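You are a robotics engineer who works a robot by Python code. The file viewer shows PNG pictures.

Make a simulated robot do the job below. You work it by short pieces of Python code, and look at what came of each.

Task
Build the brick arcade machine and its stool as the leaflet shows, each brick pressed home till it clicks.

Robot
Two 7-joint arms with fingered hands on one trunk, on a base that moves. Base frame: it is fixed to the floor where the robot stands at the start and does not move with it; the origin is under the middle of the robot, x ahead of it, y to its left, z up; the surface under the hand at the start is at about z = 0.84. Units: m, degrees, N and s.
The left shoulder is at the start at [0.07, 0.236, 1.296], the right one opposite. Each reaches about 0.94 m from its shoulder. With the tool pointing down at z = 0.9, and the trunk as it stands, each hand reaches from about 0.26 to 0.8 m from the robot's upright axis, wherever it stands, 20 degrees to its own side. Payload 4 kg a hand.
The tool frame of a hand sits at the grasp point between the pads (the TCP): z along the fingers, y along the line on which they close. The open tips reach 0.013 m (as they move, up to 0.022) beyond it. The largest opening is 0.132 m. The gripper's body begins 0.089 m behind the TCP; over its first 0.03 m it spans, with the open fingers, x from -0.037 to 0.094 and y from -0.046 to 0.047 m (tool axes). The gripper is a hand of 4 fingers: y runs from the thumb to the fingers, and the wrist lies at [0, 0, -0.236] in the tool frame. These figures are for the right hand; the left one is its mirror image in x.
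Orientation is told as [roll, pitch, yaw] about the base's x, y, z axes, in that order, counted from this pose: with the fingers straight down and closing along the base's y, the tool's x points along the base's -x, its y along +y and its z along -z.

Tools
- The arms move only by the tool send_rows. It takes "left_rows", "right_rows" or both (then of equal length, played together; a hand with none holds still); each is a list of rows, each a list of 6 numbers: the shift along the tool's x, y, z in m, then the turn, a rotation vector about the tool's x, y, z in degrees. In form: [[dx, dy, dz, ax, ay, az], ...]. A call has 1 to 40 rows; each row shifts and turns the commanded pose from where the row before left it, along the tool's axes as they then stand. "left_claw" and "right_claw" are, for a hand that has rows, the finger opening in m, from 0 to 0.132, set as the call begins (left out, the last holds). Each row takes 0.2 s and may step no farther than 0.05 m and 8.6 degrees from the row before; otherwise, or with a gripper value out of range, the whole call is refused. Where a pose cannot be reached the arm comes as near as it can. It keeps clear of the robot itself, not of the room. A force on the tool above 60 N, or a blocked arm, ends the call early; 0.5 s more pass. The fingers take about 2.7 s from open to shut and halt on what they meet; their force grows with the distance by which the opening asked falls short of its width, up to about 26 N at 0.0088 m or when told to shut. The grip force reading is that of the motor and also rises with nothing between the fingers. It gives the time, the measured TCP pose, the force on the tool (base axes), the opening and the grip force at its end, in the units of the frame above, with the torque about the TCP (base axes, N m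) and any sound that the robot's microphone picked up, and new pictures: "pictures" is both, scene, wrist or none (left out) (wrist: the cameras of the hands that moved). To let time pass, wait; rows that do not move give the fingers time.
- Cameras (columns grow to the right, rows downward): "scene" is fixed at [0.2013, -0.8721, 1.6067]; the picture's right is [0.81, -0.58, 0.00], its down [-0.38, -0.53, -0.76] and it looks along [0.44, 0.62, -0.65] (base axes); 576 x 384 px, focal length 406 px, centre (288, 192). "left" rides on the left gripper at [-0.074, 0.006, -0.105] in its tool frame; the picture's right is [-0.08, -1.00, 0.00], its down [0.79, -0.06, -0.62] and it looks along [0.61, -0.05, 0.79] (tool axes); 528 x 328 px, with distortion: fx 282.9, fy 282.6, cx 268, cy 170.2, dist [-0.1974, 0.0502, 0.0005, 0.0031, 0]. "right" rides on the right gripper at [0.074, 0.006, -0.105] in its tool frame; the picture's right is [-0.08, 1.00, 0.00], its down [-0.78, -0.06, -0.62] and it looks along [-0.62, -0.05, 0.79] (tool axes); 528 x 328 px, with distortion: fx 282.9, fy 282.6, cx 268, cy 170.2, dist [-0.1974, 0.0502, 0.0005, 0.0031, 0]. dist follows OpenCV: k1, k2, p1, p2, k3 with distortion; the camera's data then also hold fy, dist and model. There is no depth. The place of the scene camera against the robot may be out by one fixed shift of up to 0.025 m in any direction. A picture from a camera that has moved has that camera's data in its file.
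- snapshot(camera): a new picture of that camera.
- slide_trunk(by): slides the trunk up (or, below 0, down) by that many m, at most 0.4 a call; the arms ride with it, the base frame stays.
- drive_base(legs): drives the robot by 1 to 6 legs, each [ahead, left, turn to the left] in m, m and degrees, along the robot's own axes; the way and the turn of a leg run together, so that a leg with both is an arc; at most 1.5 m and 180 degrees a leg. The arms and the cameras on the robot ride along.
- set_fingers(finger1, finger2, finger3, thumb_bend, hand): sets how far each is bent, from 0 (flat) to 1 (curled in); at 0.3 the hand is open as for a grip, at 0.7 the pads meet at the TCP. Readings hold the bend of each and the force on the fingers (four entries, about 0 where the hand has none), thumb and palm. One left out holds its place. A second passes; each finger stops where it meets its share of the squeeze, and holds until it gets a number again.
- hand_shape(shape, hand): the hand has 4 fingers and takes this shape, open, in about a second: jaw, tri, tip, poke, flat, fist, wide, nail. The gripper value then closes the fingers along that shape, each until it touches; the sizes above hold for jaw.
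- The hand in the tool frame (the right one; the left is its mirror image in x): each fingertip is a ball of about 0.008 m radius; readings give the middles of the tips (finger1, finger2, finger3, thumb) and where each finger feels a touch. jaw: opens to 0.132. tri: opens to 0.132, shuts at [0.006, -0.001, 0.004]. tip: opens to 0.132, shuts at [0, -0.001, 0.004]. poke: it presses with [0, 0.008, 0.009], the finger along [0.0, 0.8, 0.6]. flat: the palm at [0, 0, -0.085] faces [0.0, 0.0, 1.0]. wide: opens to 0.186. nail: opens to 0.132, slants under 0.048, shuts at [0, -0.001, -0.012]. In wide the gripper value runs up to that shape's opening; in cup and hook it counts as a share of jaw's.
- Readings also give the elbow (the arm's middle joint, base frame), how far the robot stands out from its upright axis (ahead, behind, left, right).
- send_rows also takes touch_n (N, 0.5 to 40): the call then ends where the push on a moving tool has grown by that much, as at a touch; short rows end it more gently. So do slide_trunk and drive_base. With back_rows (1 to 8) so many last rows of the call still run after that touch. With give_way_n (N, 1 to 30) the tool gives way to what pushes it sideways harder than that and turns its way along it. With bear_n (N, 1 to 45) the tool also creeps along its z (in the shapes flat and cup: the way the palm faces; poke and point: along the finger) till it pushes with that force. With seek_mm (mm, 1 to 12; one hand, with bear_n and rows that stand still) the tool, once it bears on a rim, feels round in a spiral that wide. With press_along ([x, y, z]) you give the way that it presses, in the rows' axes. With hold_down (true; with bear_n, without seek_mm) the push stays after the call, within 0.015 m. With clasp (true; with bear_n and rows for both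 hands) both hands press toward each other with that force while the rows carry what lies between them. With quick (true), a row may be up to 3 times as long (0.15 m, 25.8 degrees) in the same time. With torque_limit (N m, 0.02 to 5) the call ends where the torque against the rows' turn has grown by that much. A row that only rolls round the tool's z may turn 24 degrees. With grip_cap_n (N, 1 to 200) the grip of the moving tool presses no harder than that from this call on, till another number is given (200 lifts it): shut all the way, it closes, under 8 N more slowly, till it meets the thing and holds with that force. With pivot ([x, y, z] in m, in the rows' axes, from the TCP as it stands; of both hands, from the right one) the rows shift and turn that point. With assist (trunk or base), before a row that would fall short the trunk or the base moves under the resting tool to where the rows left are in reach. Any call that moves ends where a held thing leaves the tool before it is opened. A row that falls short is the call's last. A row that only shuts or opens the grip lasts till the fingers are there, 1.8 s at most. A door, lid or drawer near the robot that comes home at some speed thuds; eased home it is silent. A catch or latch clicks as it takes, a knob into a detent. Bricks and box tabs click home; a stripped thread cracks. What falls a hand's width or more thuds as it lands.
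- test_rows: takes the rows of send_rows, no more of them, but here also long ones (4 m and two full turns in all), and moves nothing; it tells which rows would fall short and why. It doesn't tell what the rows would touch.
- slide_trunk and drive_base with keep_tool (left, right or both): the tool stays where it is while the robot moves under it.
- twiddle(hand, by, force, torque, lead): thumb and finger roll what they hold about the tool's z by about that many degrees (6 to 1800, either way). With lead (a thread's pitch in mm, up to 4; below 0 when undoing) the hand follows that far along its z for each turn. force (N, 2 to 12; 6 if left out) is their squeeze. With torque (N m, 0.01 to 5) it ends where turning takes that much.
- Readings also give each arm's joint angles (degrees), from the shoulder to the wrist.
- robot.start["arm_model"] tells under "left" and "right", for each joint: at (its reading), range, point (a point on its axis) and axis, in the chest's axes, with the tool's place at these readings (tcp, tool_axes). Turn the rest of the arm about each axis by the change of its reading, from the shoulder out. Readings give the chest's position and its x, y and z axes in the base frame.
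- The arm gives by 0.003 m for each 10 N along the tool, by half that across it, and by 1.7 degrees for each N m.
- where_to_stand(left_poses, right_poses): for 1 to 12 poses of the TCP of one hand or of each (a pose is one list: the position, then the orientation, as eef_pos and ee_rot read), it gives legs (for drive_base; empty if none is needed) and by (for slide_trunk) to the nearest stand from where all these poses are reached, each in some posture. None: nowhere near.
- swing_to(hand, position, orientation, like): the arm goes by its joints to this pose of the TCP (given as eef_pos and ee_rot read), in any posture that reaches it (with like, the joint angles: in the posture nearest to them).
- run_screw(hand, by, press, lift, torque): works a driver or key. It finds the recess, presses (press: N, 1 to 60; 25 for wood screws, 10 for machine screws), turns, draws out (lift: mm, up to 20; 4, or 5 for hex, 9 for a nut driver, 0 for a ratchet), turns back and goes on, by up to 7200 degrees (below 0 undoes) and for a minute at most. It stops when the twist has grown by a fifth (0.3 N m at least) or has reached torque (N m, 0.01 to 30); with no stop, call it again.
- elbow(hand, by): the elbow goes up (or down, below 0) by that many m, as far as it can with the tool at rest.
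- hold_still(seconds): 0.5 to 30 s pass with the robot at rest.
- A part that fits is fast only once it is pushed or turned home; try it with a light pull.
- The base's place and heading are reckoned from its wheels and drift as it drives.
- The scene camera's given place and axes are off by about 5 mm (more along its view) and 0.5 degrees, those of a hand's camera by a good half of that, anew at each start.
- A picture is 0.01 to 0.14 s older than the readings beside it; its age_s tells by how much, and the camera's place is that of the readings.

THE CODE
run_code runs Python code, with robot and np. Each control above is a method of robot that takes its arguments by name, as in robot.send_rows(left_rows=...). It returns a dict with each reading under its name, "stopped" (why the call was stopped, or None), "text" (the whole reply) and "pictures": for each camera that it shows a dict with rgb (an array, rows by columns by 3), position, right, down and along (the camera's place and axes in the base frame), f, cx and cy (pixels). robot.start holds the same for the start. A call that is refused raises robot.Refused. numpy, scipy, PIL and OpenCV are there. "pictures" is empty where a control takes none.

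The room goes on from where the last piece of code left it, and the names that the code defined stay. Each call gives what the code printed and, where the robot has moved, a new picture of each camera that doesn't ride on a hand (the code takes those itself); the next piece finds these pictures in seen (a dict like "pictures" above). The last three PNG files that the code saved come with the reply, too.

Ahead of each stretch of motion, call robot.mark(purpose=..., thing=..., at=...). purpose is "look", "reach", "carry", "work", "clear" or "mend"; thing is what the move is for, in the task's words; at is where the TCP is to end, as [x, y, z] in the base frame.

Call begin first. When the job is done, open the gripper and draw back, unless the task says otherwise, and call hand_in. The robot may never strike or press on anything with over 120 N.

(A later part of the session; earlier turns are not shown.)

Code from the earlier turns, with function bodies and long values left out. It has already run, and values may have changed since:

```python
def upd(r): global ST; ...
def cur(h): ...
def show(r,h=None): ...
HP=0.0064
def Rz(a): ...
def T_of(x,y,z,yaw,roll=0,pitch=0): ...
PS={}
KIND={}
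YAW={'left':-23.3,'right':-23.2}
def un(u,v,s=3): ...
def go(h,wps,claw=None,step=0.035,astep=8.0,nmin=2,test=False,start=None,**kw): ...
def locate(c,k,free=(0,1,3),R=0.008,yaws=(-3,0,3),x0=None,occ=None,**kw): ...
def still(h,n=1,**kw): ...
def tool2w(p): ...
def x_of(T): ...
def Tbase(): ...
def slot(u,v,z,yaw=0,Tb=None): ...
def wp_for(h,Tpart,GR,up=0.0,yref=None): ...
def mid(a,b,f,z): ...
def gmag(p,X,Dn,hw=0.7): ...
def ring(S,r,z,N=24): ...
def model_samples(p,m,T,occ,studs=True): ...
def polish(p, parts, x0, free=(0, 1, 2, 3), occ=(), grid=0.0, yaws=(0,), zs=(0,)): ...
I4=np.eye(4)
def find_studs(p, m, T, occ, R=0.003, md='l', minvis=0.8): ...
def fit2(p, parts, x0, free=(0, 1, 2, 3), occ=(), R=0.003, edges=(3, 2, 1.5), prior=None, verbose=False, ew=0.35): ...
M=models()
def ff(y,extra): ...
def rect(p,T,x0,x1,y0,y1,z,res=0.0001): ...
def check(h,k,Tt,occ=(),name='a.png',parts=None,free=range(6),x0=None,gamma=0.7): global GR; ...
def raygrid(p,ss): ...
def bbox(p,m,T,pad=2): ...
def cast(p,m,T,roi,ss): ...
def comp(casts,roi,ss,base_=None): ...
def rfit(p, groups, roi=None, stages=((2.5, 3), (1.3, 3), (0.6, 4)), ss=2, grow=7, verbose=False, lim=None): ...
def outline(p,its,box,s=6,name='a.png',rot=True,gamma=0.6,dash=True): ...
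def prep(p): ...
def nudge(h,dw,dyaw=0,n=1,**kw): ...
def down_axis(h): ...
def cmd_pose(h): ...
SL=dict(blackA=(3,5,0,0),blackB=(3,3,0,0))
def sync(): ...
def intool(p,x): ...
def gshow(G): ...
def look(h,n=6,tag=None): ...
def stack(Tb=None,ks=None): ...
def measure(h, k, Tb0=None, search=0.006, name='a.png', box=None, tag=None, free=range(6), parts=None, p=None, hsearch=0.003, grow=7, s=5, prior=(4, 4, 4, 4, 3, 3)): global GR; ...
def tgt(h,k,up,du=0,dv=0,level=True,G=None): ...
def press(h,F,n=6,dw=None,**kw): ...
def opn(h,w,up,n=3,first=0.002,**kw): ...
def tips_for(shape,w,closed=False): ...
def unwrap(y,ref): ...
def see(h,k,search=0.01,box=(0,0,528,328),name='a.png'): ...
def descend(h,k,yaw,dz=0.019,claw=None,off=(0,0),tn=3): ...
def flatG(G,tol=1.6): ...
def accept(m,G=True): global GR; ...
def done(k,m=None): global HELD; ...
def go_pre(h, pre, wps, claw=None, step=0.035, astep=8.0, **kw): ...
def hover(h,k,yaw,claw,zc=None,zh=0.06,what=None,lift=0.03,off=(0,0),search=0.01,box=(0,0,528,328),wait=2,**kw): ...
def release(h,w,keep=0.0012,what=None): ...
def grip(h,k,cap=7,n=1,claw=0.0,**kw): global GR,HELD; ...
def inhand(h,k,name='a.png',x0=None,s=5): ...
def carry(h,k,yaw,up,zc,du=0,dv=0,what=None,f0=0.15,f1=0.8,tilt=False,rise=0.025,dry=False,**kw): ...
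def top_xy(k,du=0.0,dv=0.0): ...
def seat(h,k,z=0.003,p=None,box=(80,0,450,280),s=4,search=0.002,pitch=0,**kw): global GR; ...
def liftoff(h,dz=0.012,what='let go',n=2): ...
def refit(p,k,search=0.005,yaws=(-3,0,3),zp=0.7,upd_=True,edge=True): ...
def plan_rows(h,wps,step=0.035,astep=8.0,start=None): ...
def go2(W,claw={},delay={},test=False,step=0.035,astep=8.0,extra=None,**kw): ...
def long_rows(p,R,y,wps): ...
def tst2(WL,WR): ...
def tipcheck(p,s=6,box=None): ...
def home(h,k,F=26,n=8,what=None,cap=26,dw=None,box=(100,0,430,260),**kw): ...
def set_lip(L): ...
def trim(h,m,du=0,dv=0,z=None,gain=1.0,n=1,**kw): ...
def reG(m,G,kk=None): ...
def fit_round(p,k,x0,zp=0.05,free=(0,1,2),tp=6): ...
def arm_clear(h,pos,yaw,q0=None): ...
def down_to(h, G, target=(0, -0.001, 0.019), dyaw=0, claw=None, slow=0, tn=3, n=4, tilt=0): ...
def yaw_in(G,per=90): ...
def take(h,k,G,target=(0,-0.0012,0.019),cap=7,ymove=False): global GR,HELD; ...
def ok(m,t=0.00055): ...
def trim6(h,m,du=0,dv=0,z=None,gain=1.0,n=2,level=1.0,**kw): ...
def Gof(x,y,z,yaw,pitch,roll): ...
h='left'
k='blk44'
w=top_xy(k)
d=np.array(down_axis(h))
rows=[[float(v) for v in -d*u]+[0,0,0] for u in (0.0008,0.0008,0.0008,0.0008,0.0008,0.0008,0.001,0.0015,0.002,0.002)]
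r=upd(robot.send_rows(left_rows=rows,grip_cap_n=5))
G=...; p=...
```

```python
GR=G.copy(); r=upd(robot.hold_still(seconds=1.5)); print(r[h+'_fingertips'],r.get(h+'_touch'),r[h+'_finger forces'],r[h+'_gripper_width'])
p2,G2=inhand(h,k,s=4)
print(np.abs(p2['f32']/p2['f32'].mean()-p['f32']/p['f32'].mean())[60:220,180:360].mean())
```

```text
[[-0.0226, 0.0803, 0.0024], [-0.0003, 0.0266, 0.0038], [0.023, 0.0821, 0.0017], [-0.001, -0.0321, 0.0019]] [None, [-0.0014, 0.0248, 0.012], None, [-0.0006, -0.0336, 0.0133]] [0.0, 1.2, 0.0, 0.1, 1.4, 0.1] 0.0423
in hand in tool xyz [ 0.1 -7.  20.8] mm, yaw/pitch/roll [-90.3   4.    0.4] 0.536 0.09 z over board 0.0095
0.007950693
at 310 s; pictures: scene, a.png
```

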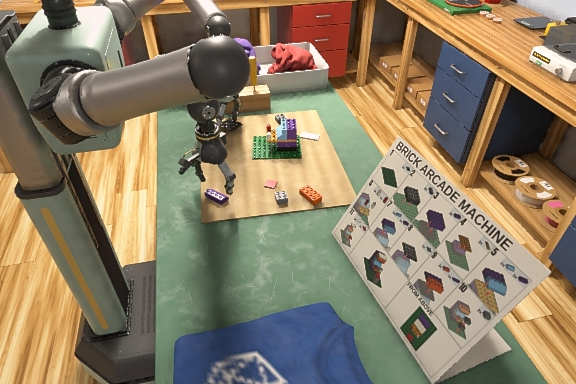

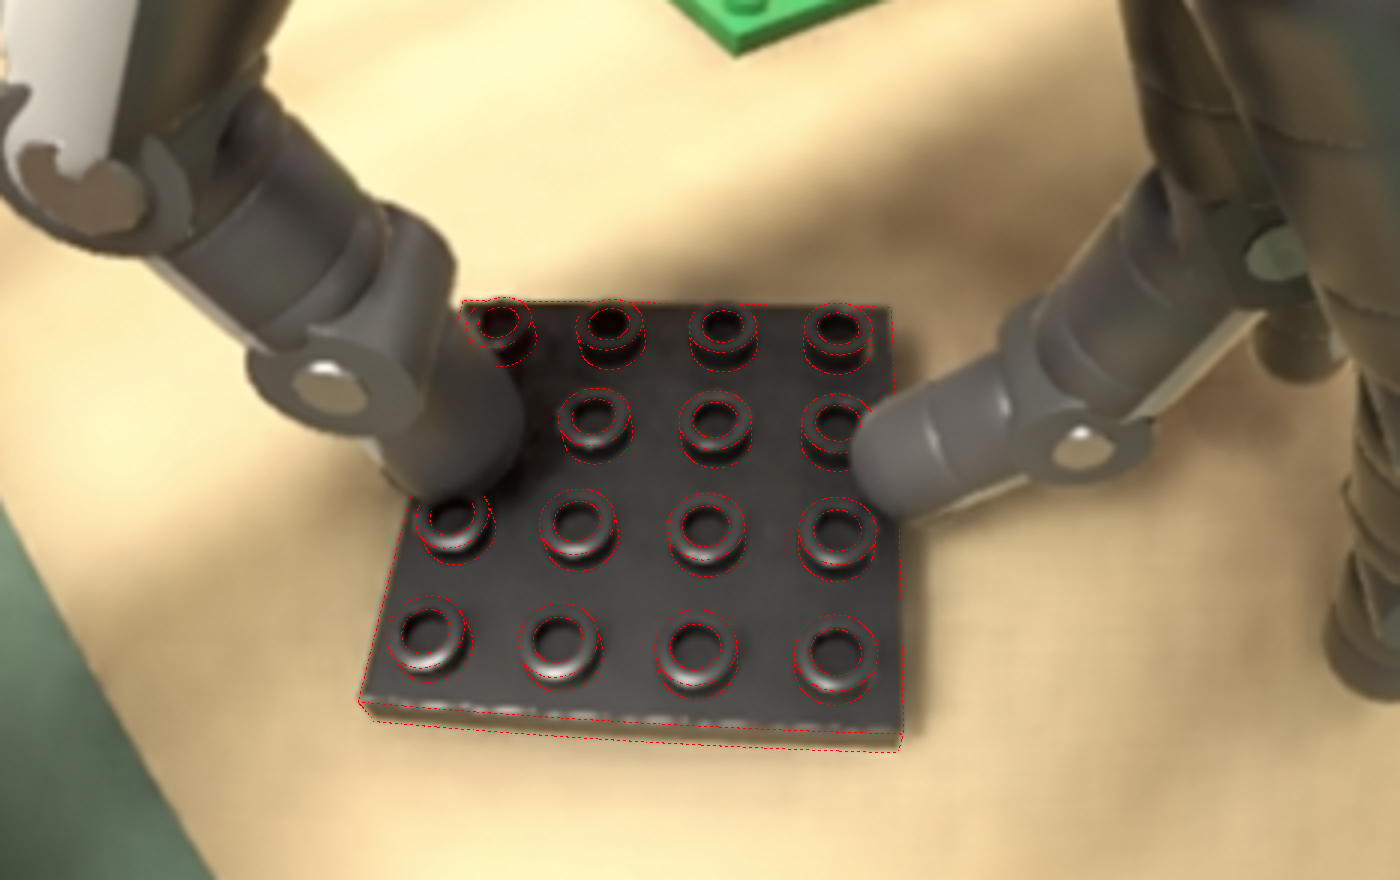

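```python
PS['base'][:4]=[0.8195,0.048,0.8458,-33.6]; sync()
r=carry(h,k,56,0.014,0.982,tilt=True,what='black 4x4 plate',rise=0.03,f0=0.3,f1=0.85)
if not r['stopped']: m=measure(h,k,box=(80,0,450,300),s=4)
```

```text
to [ 0.8392  0.0352  0.9698 56.712  -3.9667  0.3815]
t 312.7 stopped None
left eef_pos=[0.8399, 0.0351, 0.9703] ee_rot=[-3.8, 0.5, 56.7] ft_force=[-0.5, 0.3, -0.7] torque=[0.03, 0.04, -0.04] gripper_width=0.0423 grip_force=4.4 finger forces=[0.1, 1.2, 0.0, 0.0, 1.4, 0.1] joint angles=[118.5, 15.9, -120.1, 93.8, -64.5, 22.2, -23.2]
  > left joints allow a turn about the tool's z of: [160.0, -200.0]
  > stops so far: 1
[[-0.0226, 0.0803, 0.0024], [-0.0003, 0.0266, 0.0038], [0.023, 0.0821, 0.0017], [-0.001, -0.0321, 0.0019]]
base [  0.8222   0.0463   0.8472 -33.8716   0.       0.    ] moved [ 2.7 -1.7  1.4] -0.27 0.523 0.06
held in tool xyz [ 0.6 -7.1 21.7] mm, yaw/pitch/roll [-90.2   4.    0.4]  vs slot (u back+, v left+, z) mm [-2.5 -0.1 12.4] yaw/roll/pitch [ 0.4 -0.1  0.2]
at 313 s; pictures: scene, a.png
```

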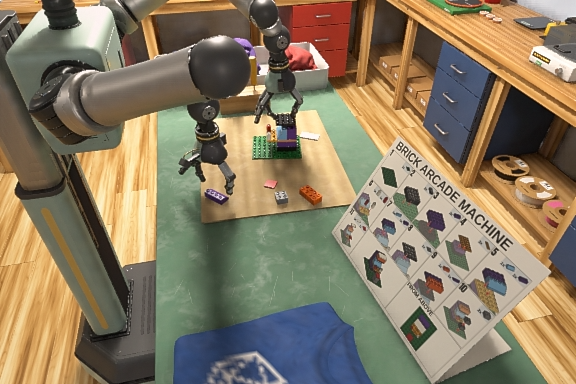

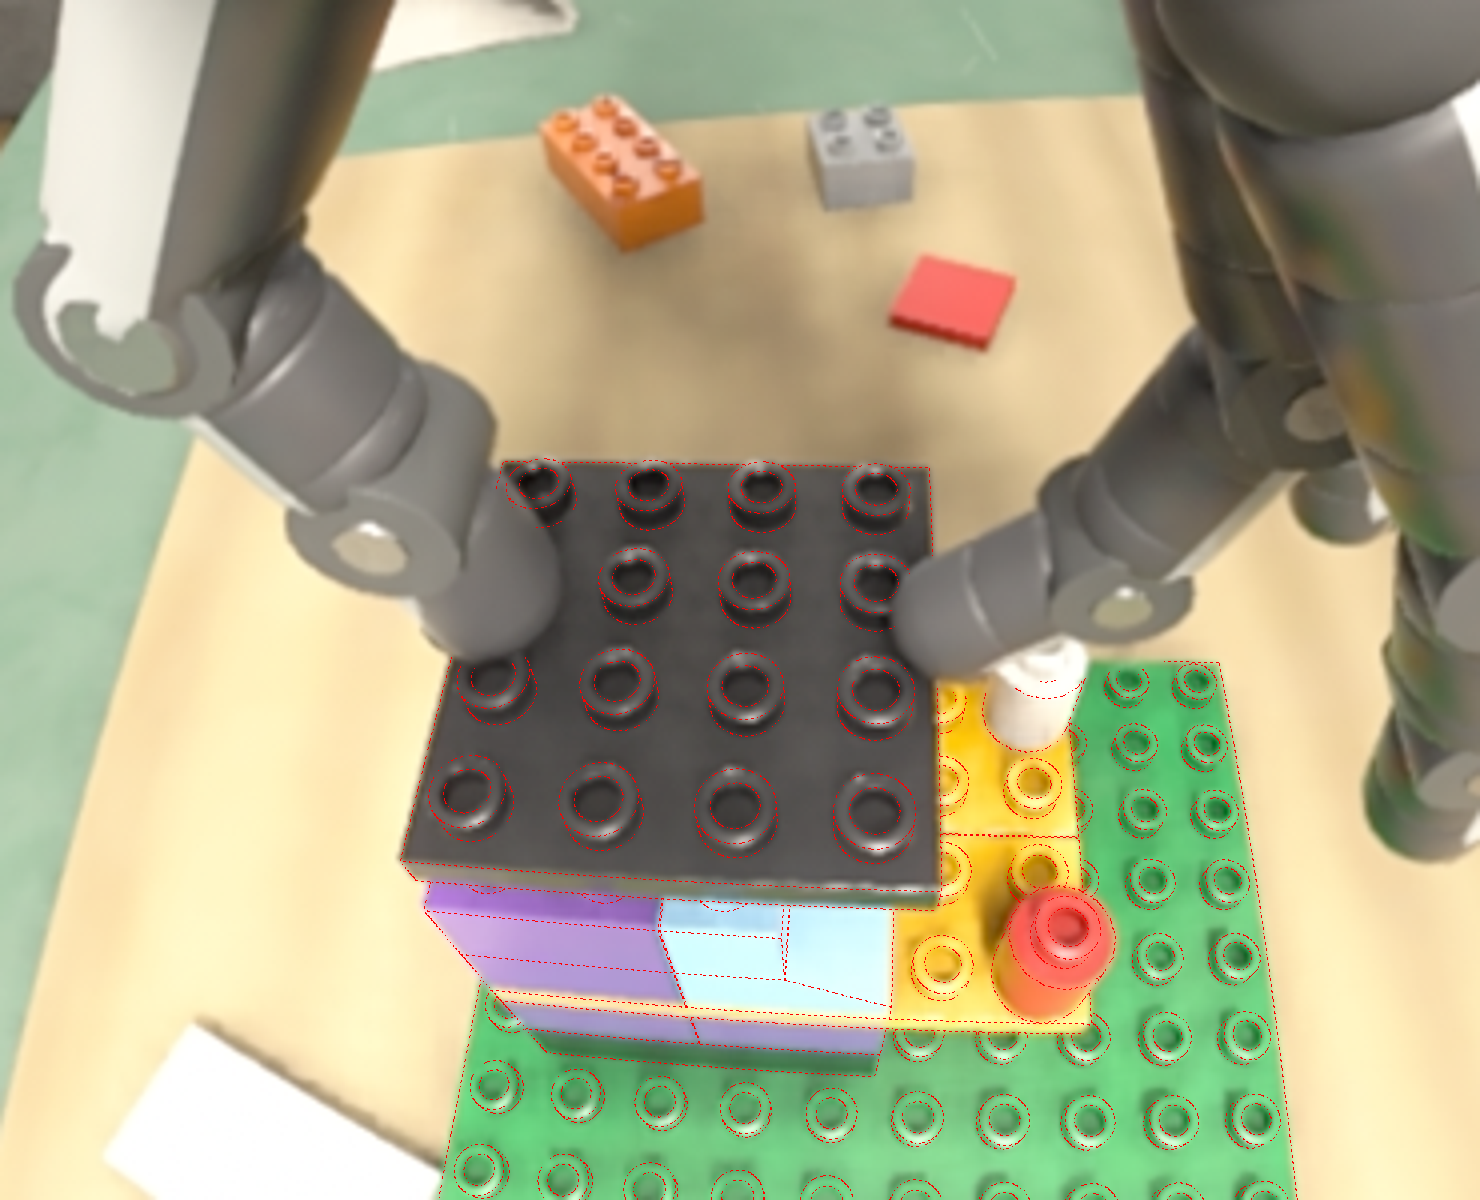

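```python
def meas6(m,G=None,roi=(80,0,450,328),kk=None):
    # refit the model with its tilt free (errors of the hand's reading), then the offset of the held part
    X,info=rfit(m['c'],[dict(x=m['xb'],free=range(6),parts=stack(),prior=[10,10,10,6,1,1]),dict(x=m['xk'],free=(),parts=[(M[KIND[kk or k]],I4)])],roi=roi,stages=((1.2,2),(0.7,4)),grow=7)
    print('base6',X[0],info['rel'],info['sd']); m2=dict(m); m2['xb']=X[0]; m2=reG(m2,m['G'] if G is None else G,kk); m2['xb']=m['xb']; return m2
G0=Gof(0.3,-7.05,21.2,-90.25,4.0,0.4); m2=meas6(m,G0)
accept(m,G=False); GR=G0.copy(); r=trim(h,m2,z=0.0062,n=3)
m=measure(h,k,search=0,hsearch=0,box=(80,0,450,300),s=4); reG(m,G0); m2=meas6(m,G0)
```

```text
base6 [  0.8223   0.0464   0.8473 -33.8236   0.2285  -0.1871] 0.483 [0.03 0.03 0.06 0.03 0.05 0.04]
with in tool xyz [ 0.3 -7.  21.2] mm, yaw/pitch/roll [-90.2   4.    0.4] -> [-2.4  0.4 12.6] [ 0.3 -0.3  0.4]
t 314.4 stopped None
left eef_pos=[0.8419, 0.0341, 0.9627] ee_rot=[-3.8, 0.5, 56.7] ft_force=[0.4, -0.2, -0.3] torque=[0.01, -0.01, -0.01] gripper_width=0.0423 grip_force=5.2 finger forces=[0.1, 1.0, 0.1, 0.0, 1.4, 0.0] joint angles=[117.8, 15.8, -120.3, 93.3, -64.1, 21.7, -23.4]
  > left joints allow a turn about the tool's z of: [160.0, -200.0]
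  > stops so far: 1
base [  0.822    0.0465   0.8456 -33.9138   0.       0.    ] moved [-0.2  0.2 -1.6] -0.04 0.518 0.06
held in tool xyz [ 0.5 -7.2 21.6] mm, yaw/pitch/roll [-90.2   4.    0.3]  vs slot (u back+, v left+, z) mm [0.  0.2 6.5] yaw/roll/pitch [ 0.4 -0.2  0.2]
with in tool xyz [ 0.3 -7.  21.2] mm, yaw/pitch/roll [-90.2   4.    0.4] -> [-0.1  0.4  6.8] [ 0.4 -0.1  0.2]
base6 [  0.8221   0.0466   0.8456 -33.8992   0.2407  -0.0535] 0.484 [0.03 0.03 0.06 0.03 0.05 0.04]
with in tool xyz [ 0.3 -7.  21.2] mm, yaw/pitch/roll [-90.2   4.    0.4] -> [-0.1  0.6  6.7] [ 0.3 -0.3  0.3]
at 314 s; pictures: scene, a.png
```

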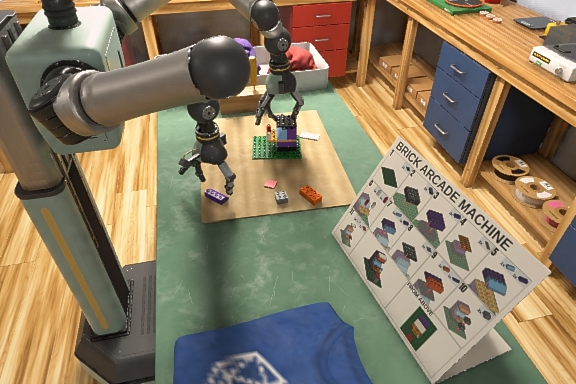

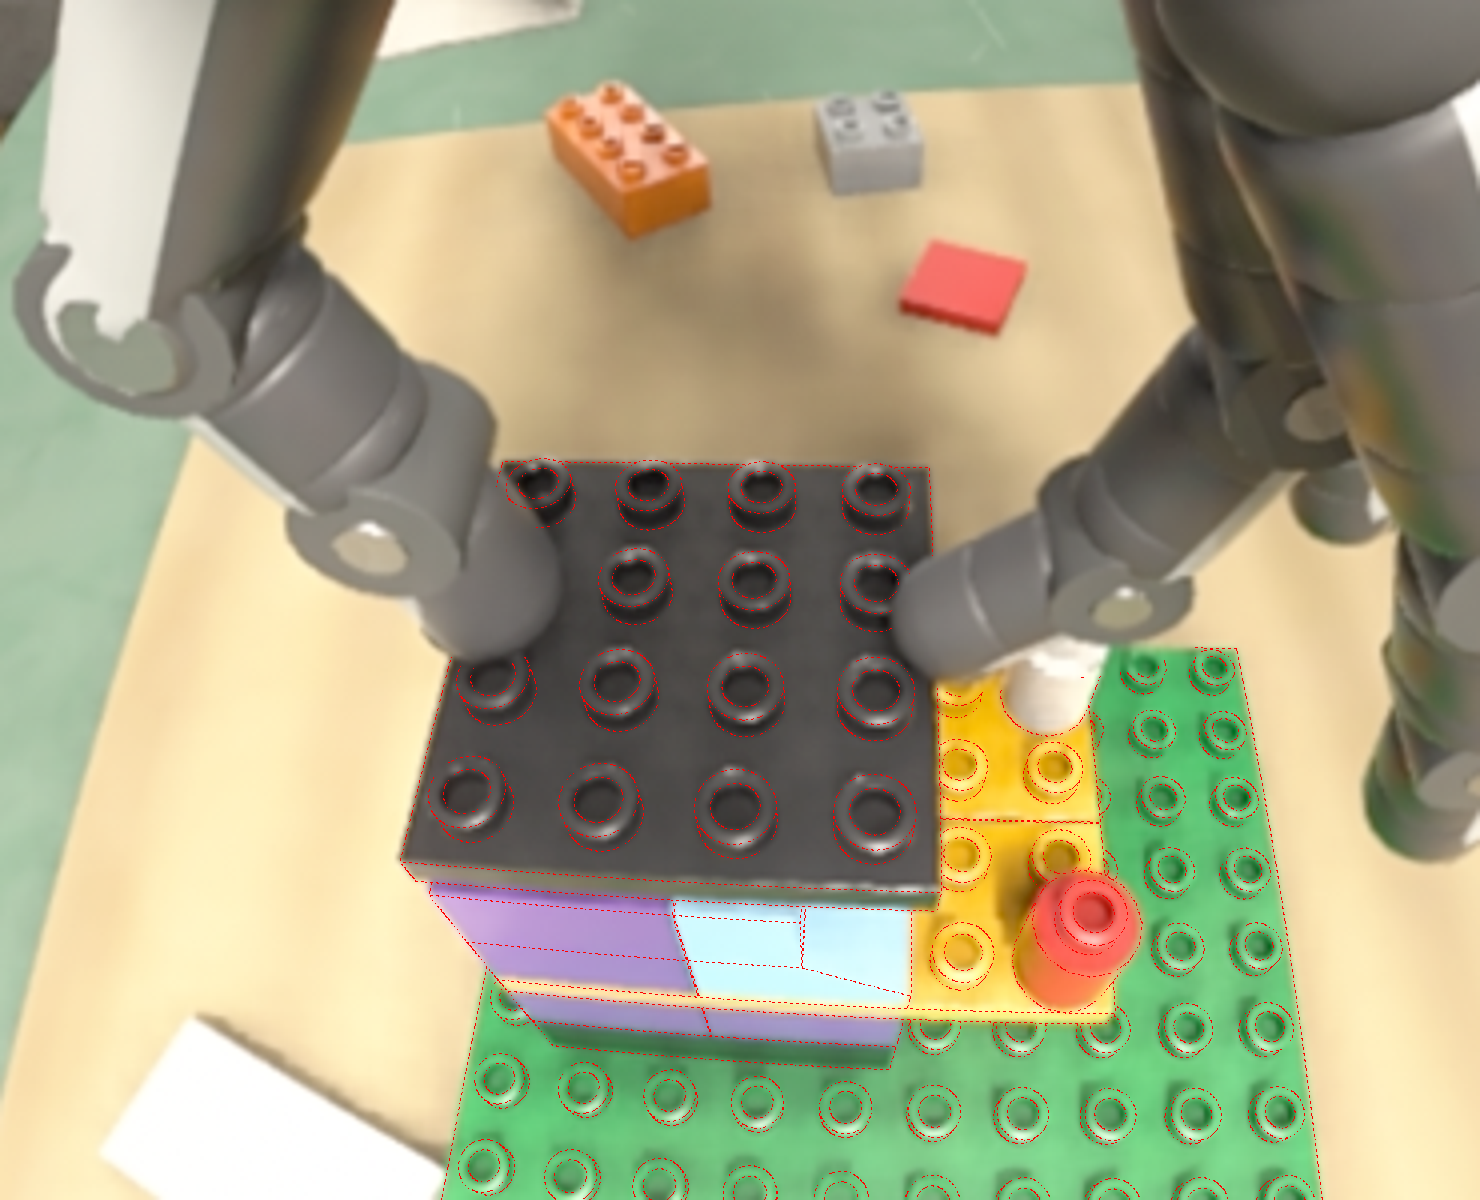

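```python
accept(m,G=False); GR=G0.copy(); m2['d'][1]=0.0007; m2['d'][2]=0.007; r=trim(h,m2,z=0.0036,n=3); print(r[h+'_fingertips'])
m=measure(h,k,search=0,hsearch=0,box=(80,0,450,300),s=4); m2=meas6(m)
```

```text
t 315.0 stopped None
left eef_pos=[0.8405, 0.0337, 0.962] ee_rot=[-4.0, 0.3, 56.3] ft_force=[-0.2, 0.0, 0.2] torque=[-0.01, -0.02, 0.0] gripper_width=0.0423 grip_force=5.6 finger forces=[0.1, 1.1, 0.0, 0.0, 1.3, 0.0] joint angles=[117.7, 15.8, -120.4, 93.3, -64.0, 21.7, -23.9]
  > left joints allow a turn about the tool's z of: [160.0, -200.0]
  > stops so far: 1
[[-0.0226, 0.0803, 0.0024], [-0.0003, 0.0266, 0.0038], [0.023, 0.0821, 0.0017], [-0.001, -0.0321, 0.0019]]
base [  0.8212   0.0461   0.8456 -33.8751   0.       0.    ] moved [-0.8 -0.4  0. ] 0.04 0.533 0.04
held in tool xyz [ 0.5 -7.1 21.6] mm, yaw/pitch/roll [-90.2   4.1   0.3]  vs slot (u back+, v left+, z) mm [-0.5 -0.1  5.8] yaw/roll/pitch [-0.   0.   0.1]
base6 [  0.8215   0.0463   0.8459 -33.8124   0.4417  -0.27  ] 0.485 [0.03 0.03 0.06 0.03 0.05 0.04]
with in tool xyz [ 0.5 -7.1 21.6] mm, yaw/pitch/roll [-90.2   4.1   0.3] -> [-0.1  0.2  5.4] [-0.1 -0.4  0.4]
at 315 s; pictures: scene, a.png
```

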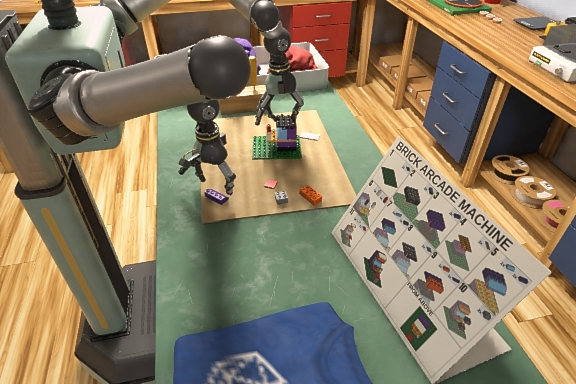

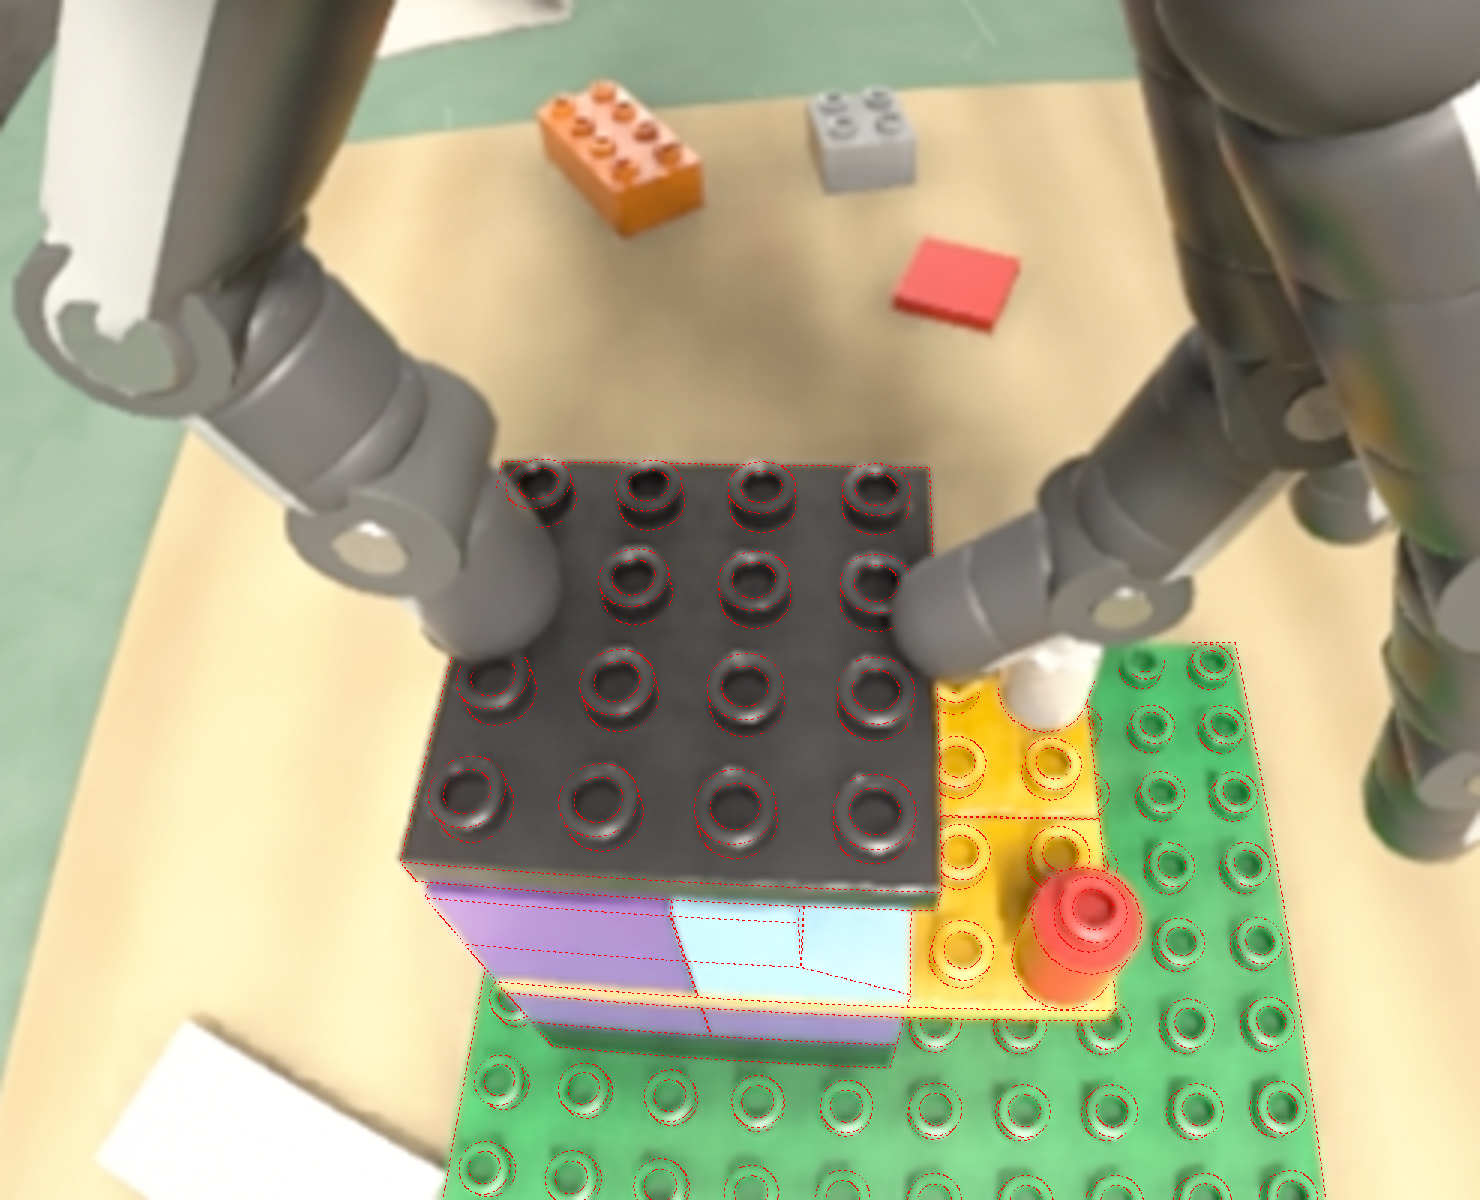

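```python
accept(m,G=False); r=nudge(h,Rz(m['xb'][3])@[0.0002,-0.0002,-0.0016],n=2); show(r,h); print(r[h+'_fingertips'])
m=measure(h,k,search=0,hsearch=0,box=(80,0,450,300),s=4); m2=meas6(m)
```

```text
t 315.6 stopped None
left eef_pos=[0.8418, 0.0335, 0.9599] ee_rot=[-4.0, 0.3, 56.3] ft_force=[-0.1, 0.1, 0.2] torque=[-0.05, 0.01, -0.02] gripper_width=0.0423 grip_force=5.0 finger forces=[0.0, 1.3, 0.1, 0.0, 1.6, 0.0] joint angles=[117.4, 15.7, -120.5, 93.2, -63.9, 21.5, -23.9]
  > left joints allow a turn about the tool's z of: [160.0, -200.0]
  > stops so far: 1
[[-0.0226, 0.0803, 0.0024], [-0.0003, 0.0266, 0.0038], [0.023, 0.0821, 0.0017], [-0.001, -0.0321, 0.0019]]
base [  0.8224   0.0467   0.8459 -33.7646   0.       0.    ] moved [1.2 0.6 0.3] 0.11 0.533 0.03
held in tool xyz [ 0.5 -7.2 21.6] mm, yaw/pitch/roll [-90.    3.7   0. ]  vs slot (u back+, v left+, z) mm [ 0.1 -0.8  3.4] yaw/roll/pitch [ 0.1 -0.3 -0.3]
base6 [  0.8227   0.0468   0.846  -33.708    0.3943  -0.2843] 0.487 [0.03 0.03 0.05 0.03 0.05 0.04]
with in tool xyz [ 0.5 -7.2 21.6] mm, yaw/pitch/roll [-90.    3.7   0. ] -> [ 0.5 -0.5  3.1] [ 0.  -0.7  0. ]
at 316 s; pictures: scene, a.png
```

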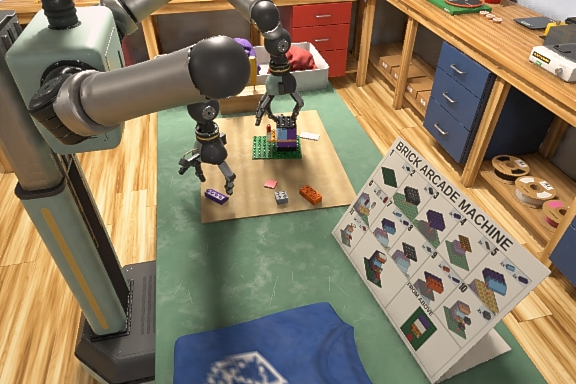

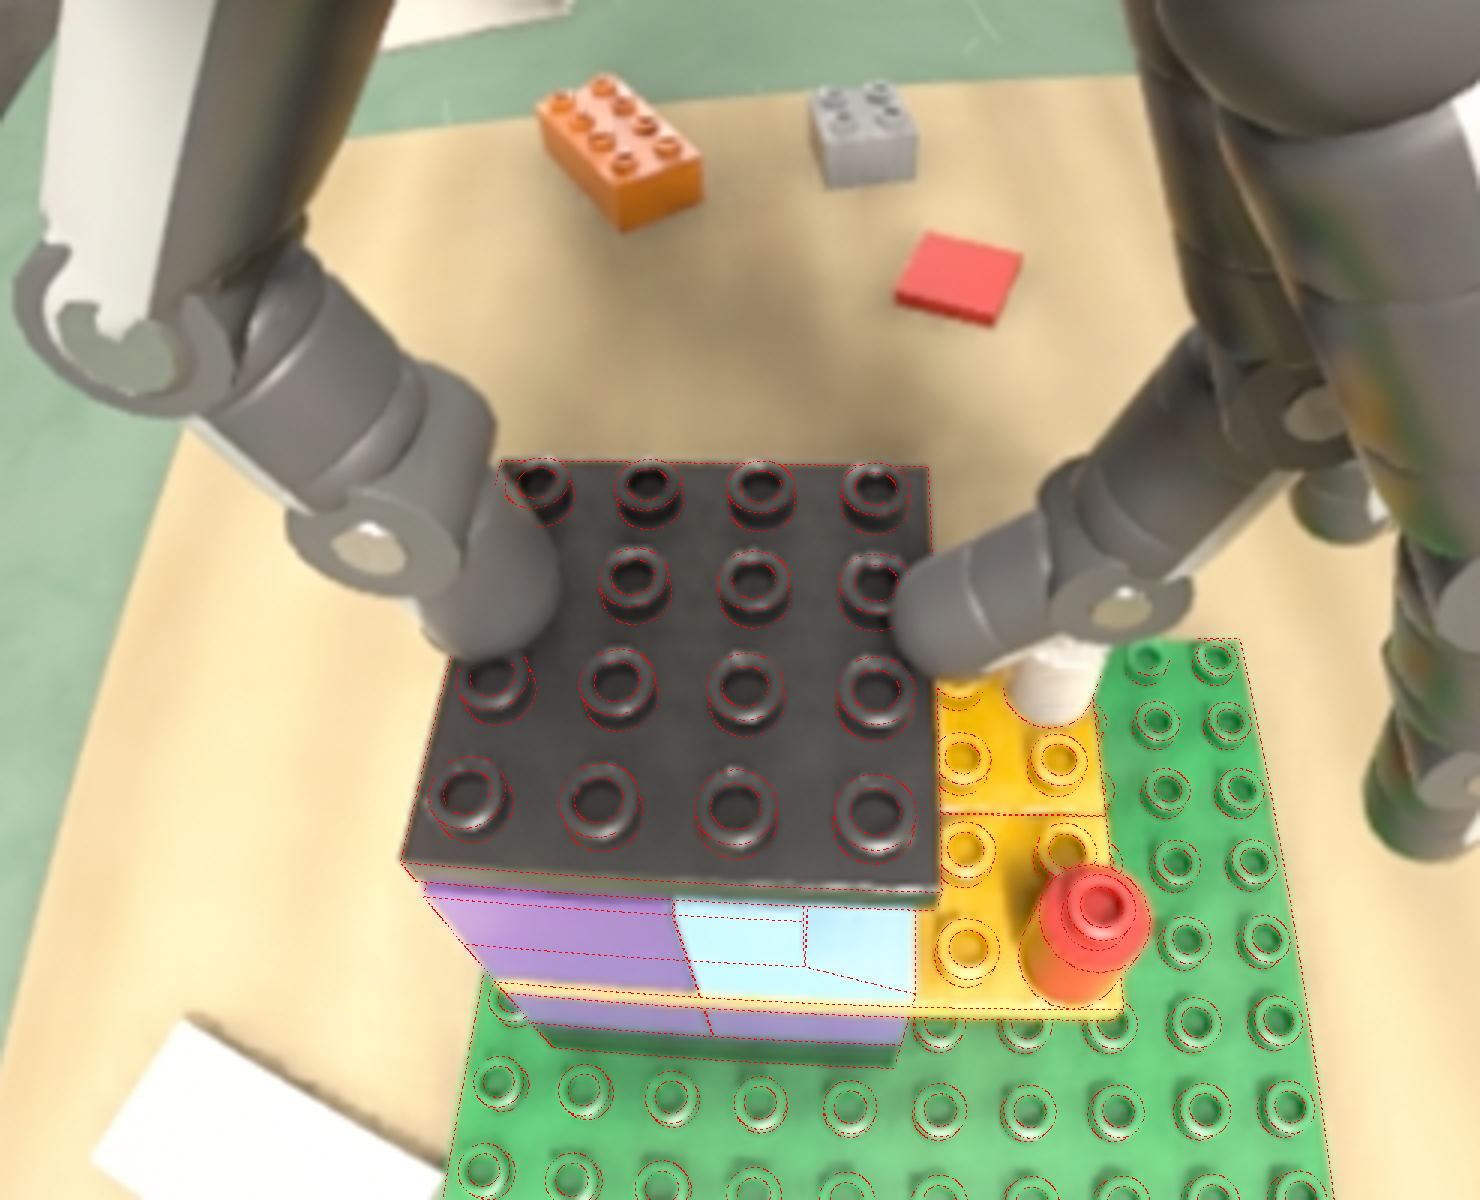

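```python
accept(m,G=False)
q=top_xy(k,0.008); zt=q[2]+0.0035+HP+0.0043
robot.mark(purpose='work',thing='black 4x4 plate',at=[float(q[0]),float(q[1]),float(zt+0.006)])
d=np.array(down_axis(h)); r=upd(robot.send_rows(left_rows=[[float(v) for v in -d*u]+[0,0,0] for u in (0,0.002,0.007)],left_claw=0.054)); show(r,h)
m=seat(h,k,0.0035,box=(80,0,450,300),search=0.006); m2=meas6(m)
```

```text
t 317.3 stopped None
left eef_pos=[0.8421, 0.0333, 0.9688] ee_rot=[-4.0, 0.3, 56.4] ft_force=[-0.2, 0.0, -0.1] torque=[0.01, -0.02, -0.01] gripper_width=0.0536 grip_force=0.1 finger forces=[0.1, 0.0, 0.1, 0.0, 0.0, 0.0] joint angles=[118.3, 15.7, -120.1, 93.1, -64.6, 22.4, -24.1]
  > left joints allow a turn about the tool's z of: [160.0, -200.0]
  > stops so far: 1
base [  0.8226   0.0464   0.8454 -33.7259   0.       0.    ] moved [ 0.2 -0.3 -0.5] 0.04 0.53 0.03
held in tool xyz [ 0.5 -6.4 30.9] mm, yaw/pitch/roll [-90.1   3.6   0. ]  vs slot (u back+, v left+, z) mm [ 0.1 -0.7  3.5] yaw/roll/pitch [ 0.  -0.3 -0.4]
base6 [  0.8229   0.0466   0.8456 -33.641    0.4083  -0.334 ] 0.496 [0.03 0.03 0.06 0.03 0.05 0.04]
with in tool xyz [ 0.5 -6.4 30.9] mm, yaw/pitch/roll [-90.1   3.6   0. ] -> [ 0.5 -0.4  3.1] [-0.1 -0.7 -0. ]
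at 317 s; pictures: scene, a.png
```

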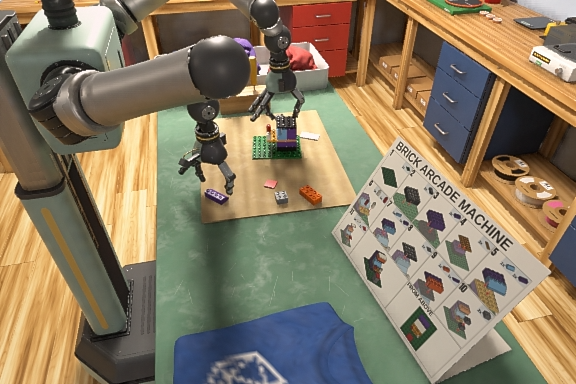

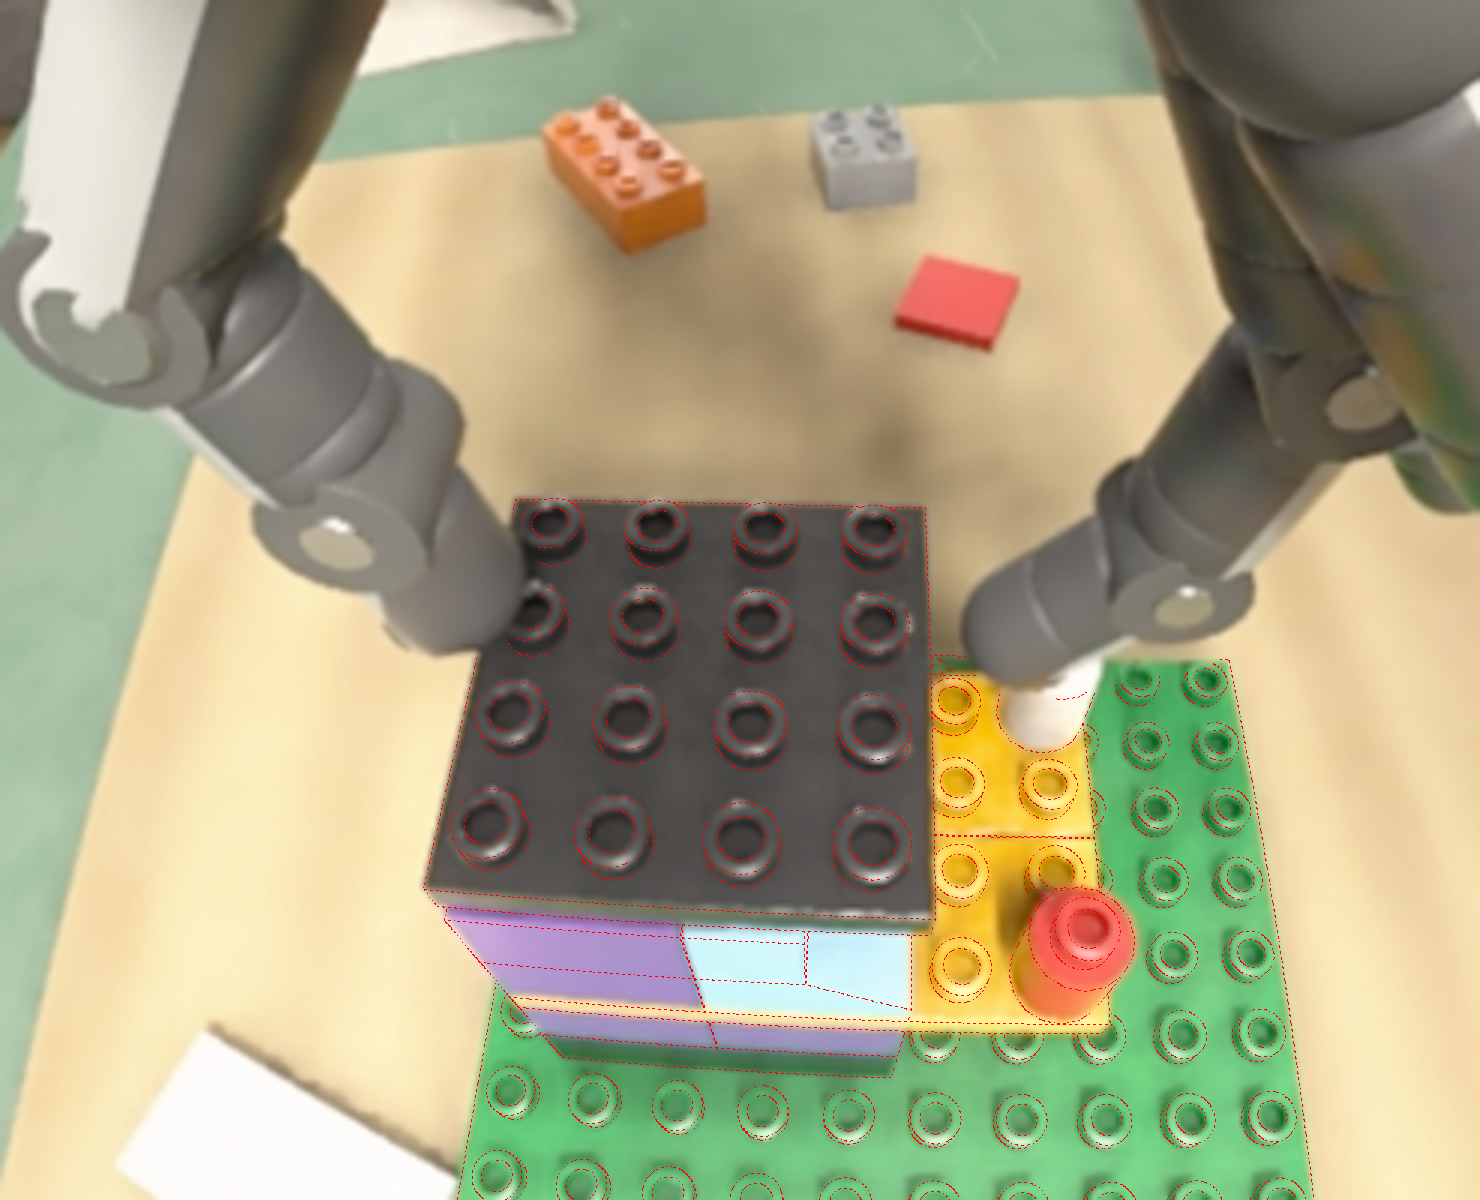

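```python
accept(m,G=False)
q=top_xy(k,0.004,0.0); zt=q[2]+0.0038+HP+0.0043
a=np.r_[cur(h)[0],YAW[h],-4.0,0.3]; w=np.array([q[0],q[1],zt+0.018,PS['base'][3]+90,0,0])
r=go(h,[mid(a,w,0.3,zt+0.022),mid(a,w,0.8,zt+0.021),w],claw=0.004,step=0.003,astep=0.7); show(r,h); print(r[h+'_fingertips'])
if r[h+'_gripper_width']>0.012: r=still(h,1,claw=0.004); show(r,h)
r=press(h,40,12); print(r.get(h+'_touch'))
m=seat(h,k,0.0005,box=(80,0,450,300),prior=(4,4,4,4,5,5))
```

```text
t 319.2 stopped None
left eef_pos=[0.8523, 0.0262, 0.9683] ee_rot=[0.1, 0.3, 55.8] ft_force=[0.8, -0.3, -0.6] torque=[-0.02, 0.04, -0.01] gripper_width=0.0085 grip_force=0.0 finger forces=[0.1, 0.1, 0.0, 0.1, 0.0, 0.1] joint angles=[117.2, 11.7, -121.8, 84.7, -66.4, 28.8, -29.3]
  > left joints allow a turn about the tool's z of: [160.0, -210.0]
  > stops so far: 1
[[-0.0232, 0.102, -0.0118], [-0.0002, 0.0104, 0.0059], [0.0232, 0.099, -0.0095], [0.0005, -0.0165, 0.0042]]
t 321.7 stopped None
left eef_pos=[0.8573, 0.0202, 0.9579] ee_rot=[-1.7, 0.7, 55.9] ft_force=[7.1, 0.5, 40.5] torque=[-0.29, -0.24, 0.01] gripper_width=0.01 grip_force=5.3 finger forces=[0.1, 13.2, 0.0, 0.0, 35.5, 0.1] joint angles=[115.5, 12.0, -121.8, 84.3, -64.8, 26.2, -29.0]
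  > left joints allow a turn about the tool's z of: [160.0, -210.0]
  > stops so far: 1
mean [5.73, -0.63, 28.5] [[-0.0229, 0.0821, 0.0016], [0.0001, 0.0092, 0.0039], [0.0232, 0.0841, 0.001], [0.0002, -0.0089, 0.0002]]
[None, [0.0038, 0.0093, 0.0115], None, [0.0039, -0.0105, 0.0104]]
base [  0.8223   0.0449   0.846  -33.9183   0.       0.    ] moved [-0.3 -1.5  0.6] -0.19 0.581 0.11
held in tool xyz [-2.3 11.5 19.9] mm, yaw/pitch/roll [-89.5   3.7  -0.9]  vs slot (u back+, v left+, z) mm [-0.   1.   2.1] yaw/roll/pitch [ 0.3 -1.6  2. ]
at 322 s; pictures: scene, a.png
```

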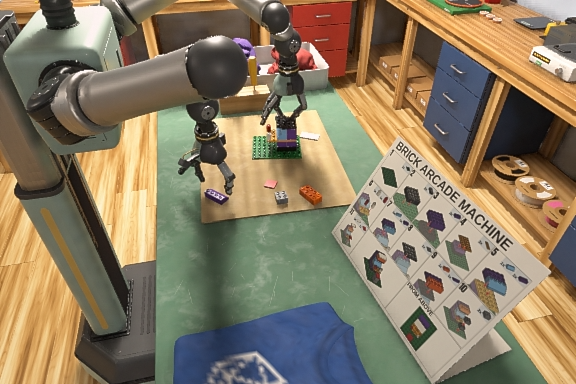

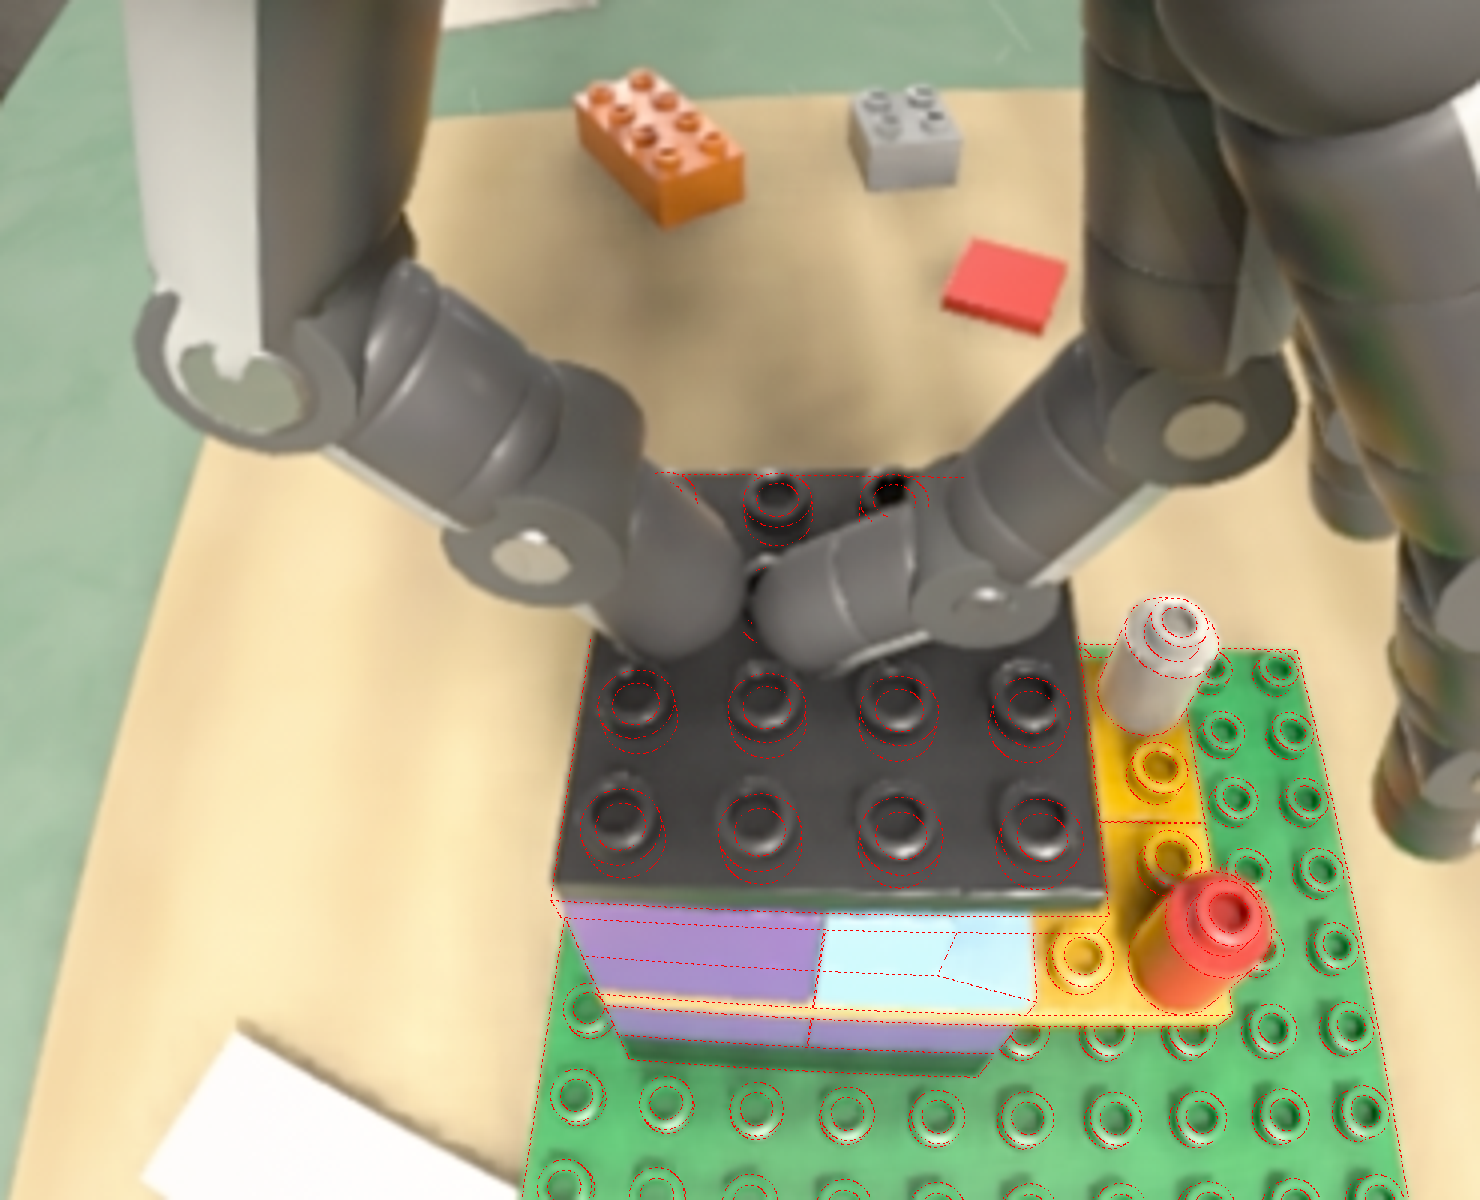

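```python
pp=m['p']; best=[]
for z0,pi0,ro0 in ((0.004,3,0),(0.004,3,3),(0.003,0,0)):
    GR=intool(pp,x_of(slot(*SL[k],Tb=T_of(*m['xb']))@T_of(0,0,z0,0,ro0,pi0)))
    X,info=rfit(m['c'],[dict(x=m['xb'],free=(),parts=stack()),dict(x=x_of(tool2w(pp)@GR),free=range(6),parts=[(M['p44'],I4)],prior=(2,2,4,4,5,5))],roi=(130,20,350,220),stages=((3,4),(2,3),(1.2,2),(0.7,3)),grow=7)
    print(info['rel'],info['last']); m2=reG(m,intool(pp,X[1])); best.append((info['rel'],len(best),m2))
m2=min(best)[2]
outline(m['c'],[(a,T_of(*m['xb'])@b) for a,b in stack()]+[(M['p44'],T_of(*m2['xk']))],(130,20,350,220),6,'a.png',gamma=0.6)
```

```text
0.565 0.14
with in tool xyz [-0.4 11.4 20.2] mm, yaw/pitch/roll [-89.5   5.8   0.6] -> [ 0.  -0.8  1.8] [ 0.2 -0.1  4.1]
0.568 0.05
with in tool xyz [-0.4 11.4 20.2] mm, yaw/pitch/roll [-89.5   6.    0.8] -> [ 0.  -0.8  1.8] [0.2 0.  4.3]
0.567 0.07
with in tool xyz [-0.4 11.4 20.2] mm, yaw/pitch/roll [-89.5   6.    0.7] -> [ 0.  -0.8  1.8] [ 0.2 -0.   4.3]
at 322 s; pictures: a.png
```

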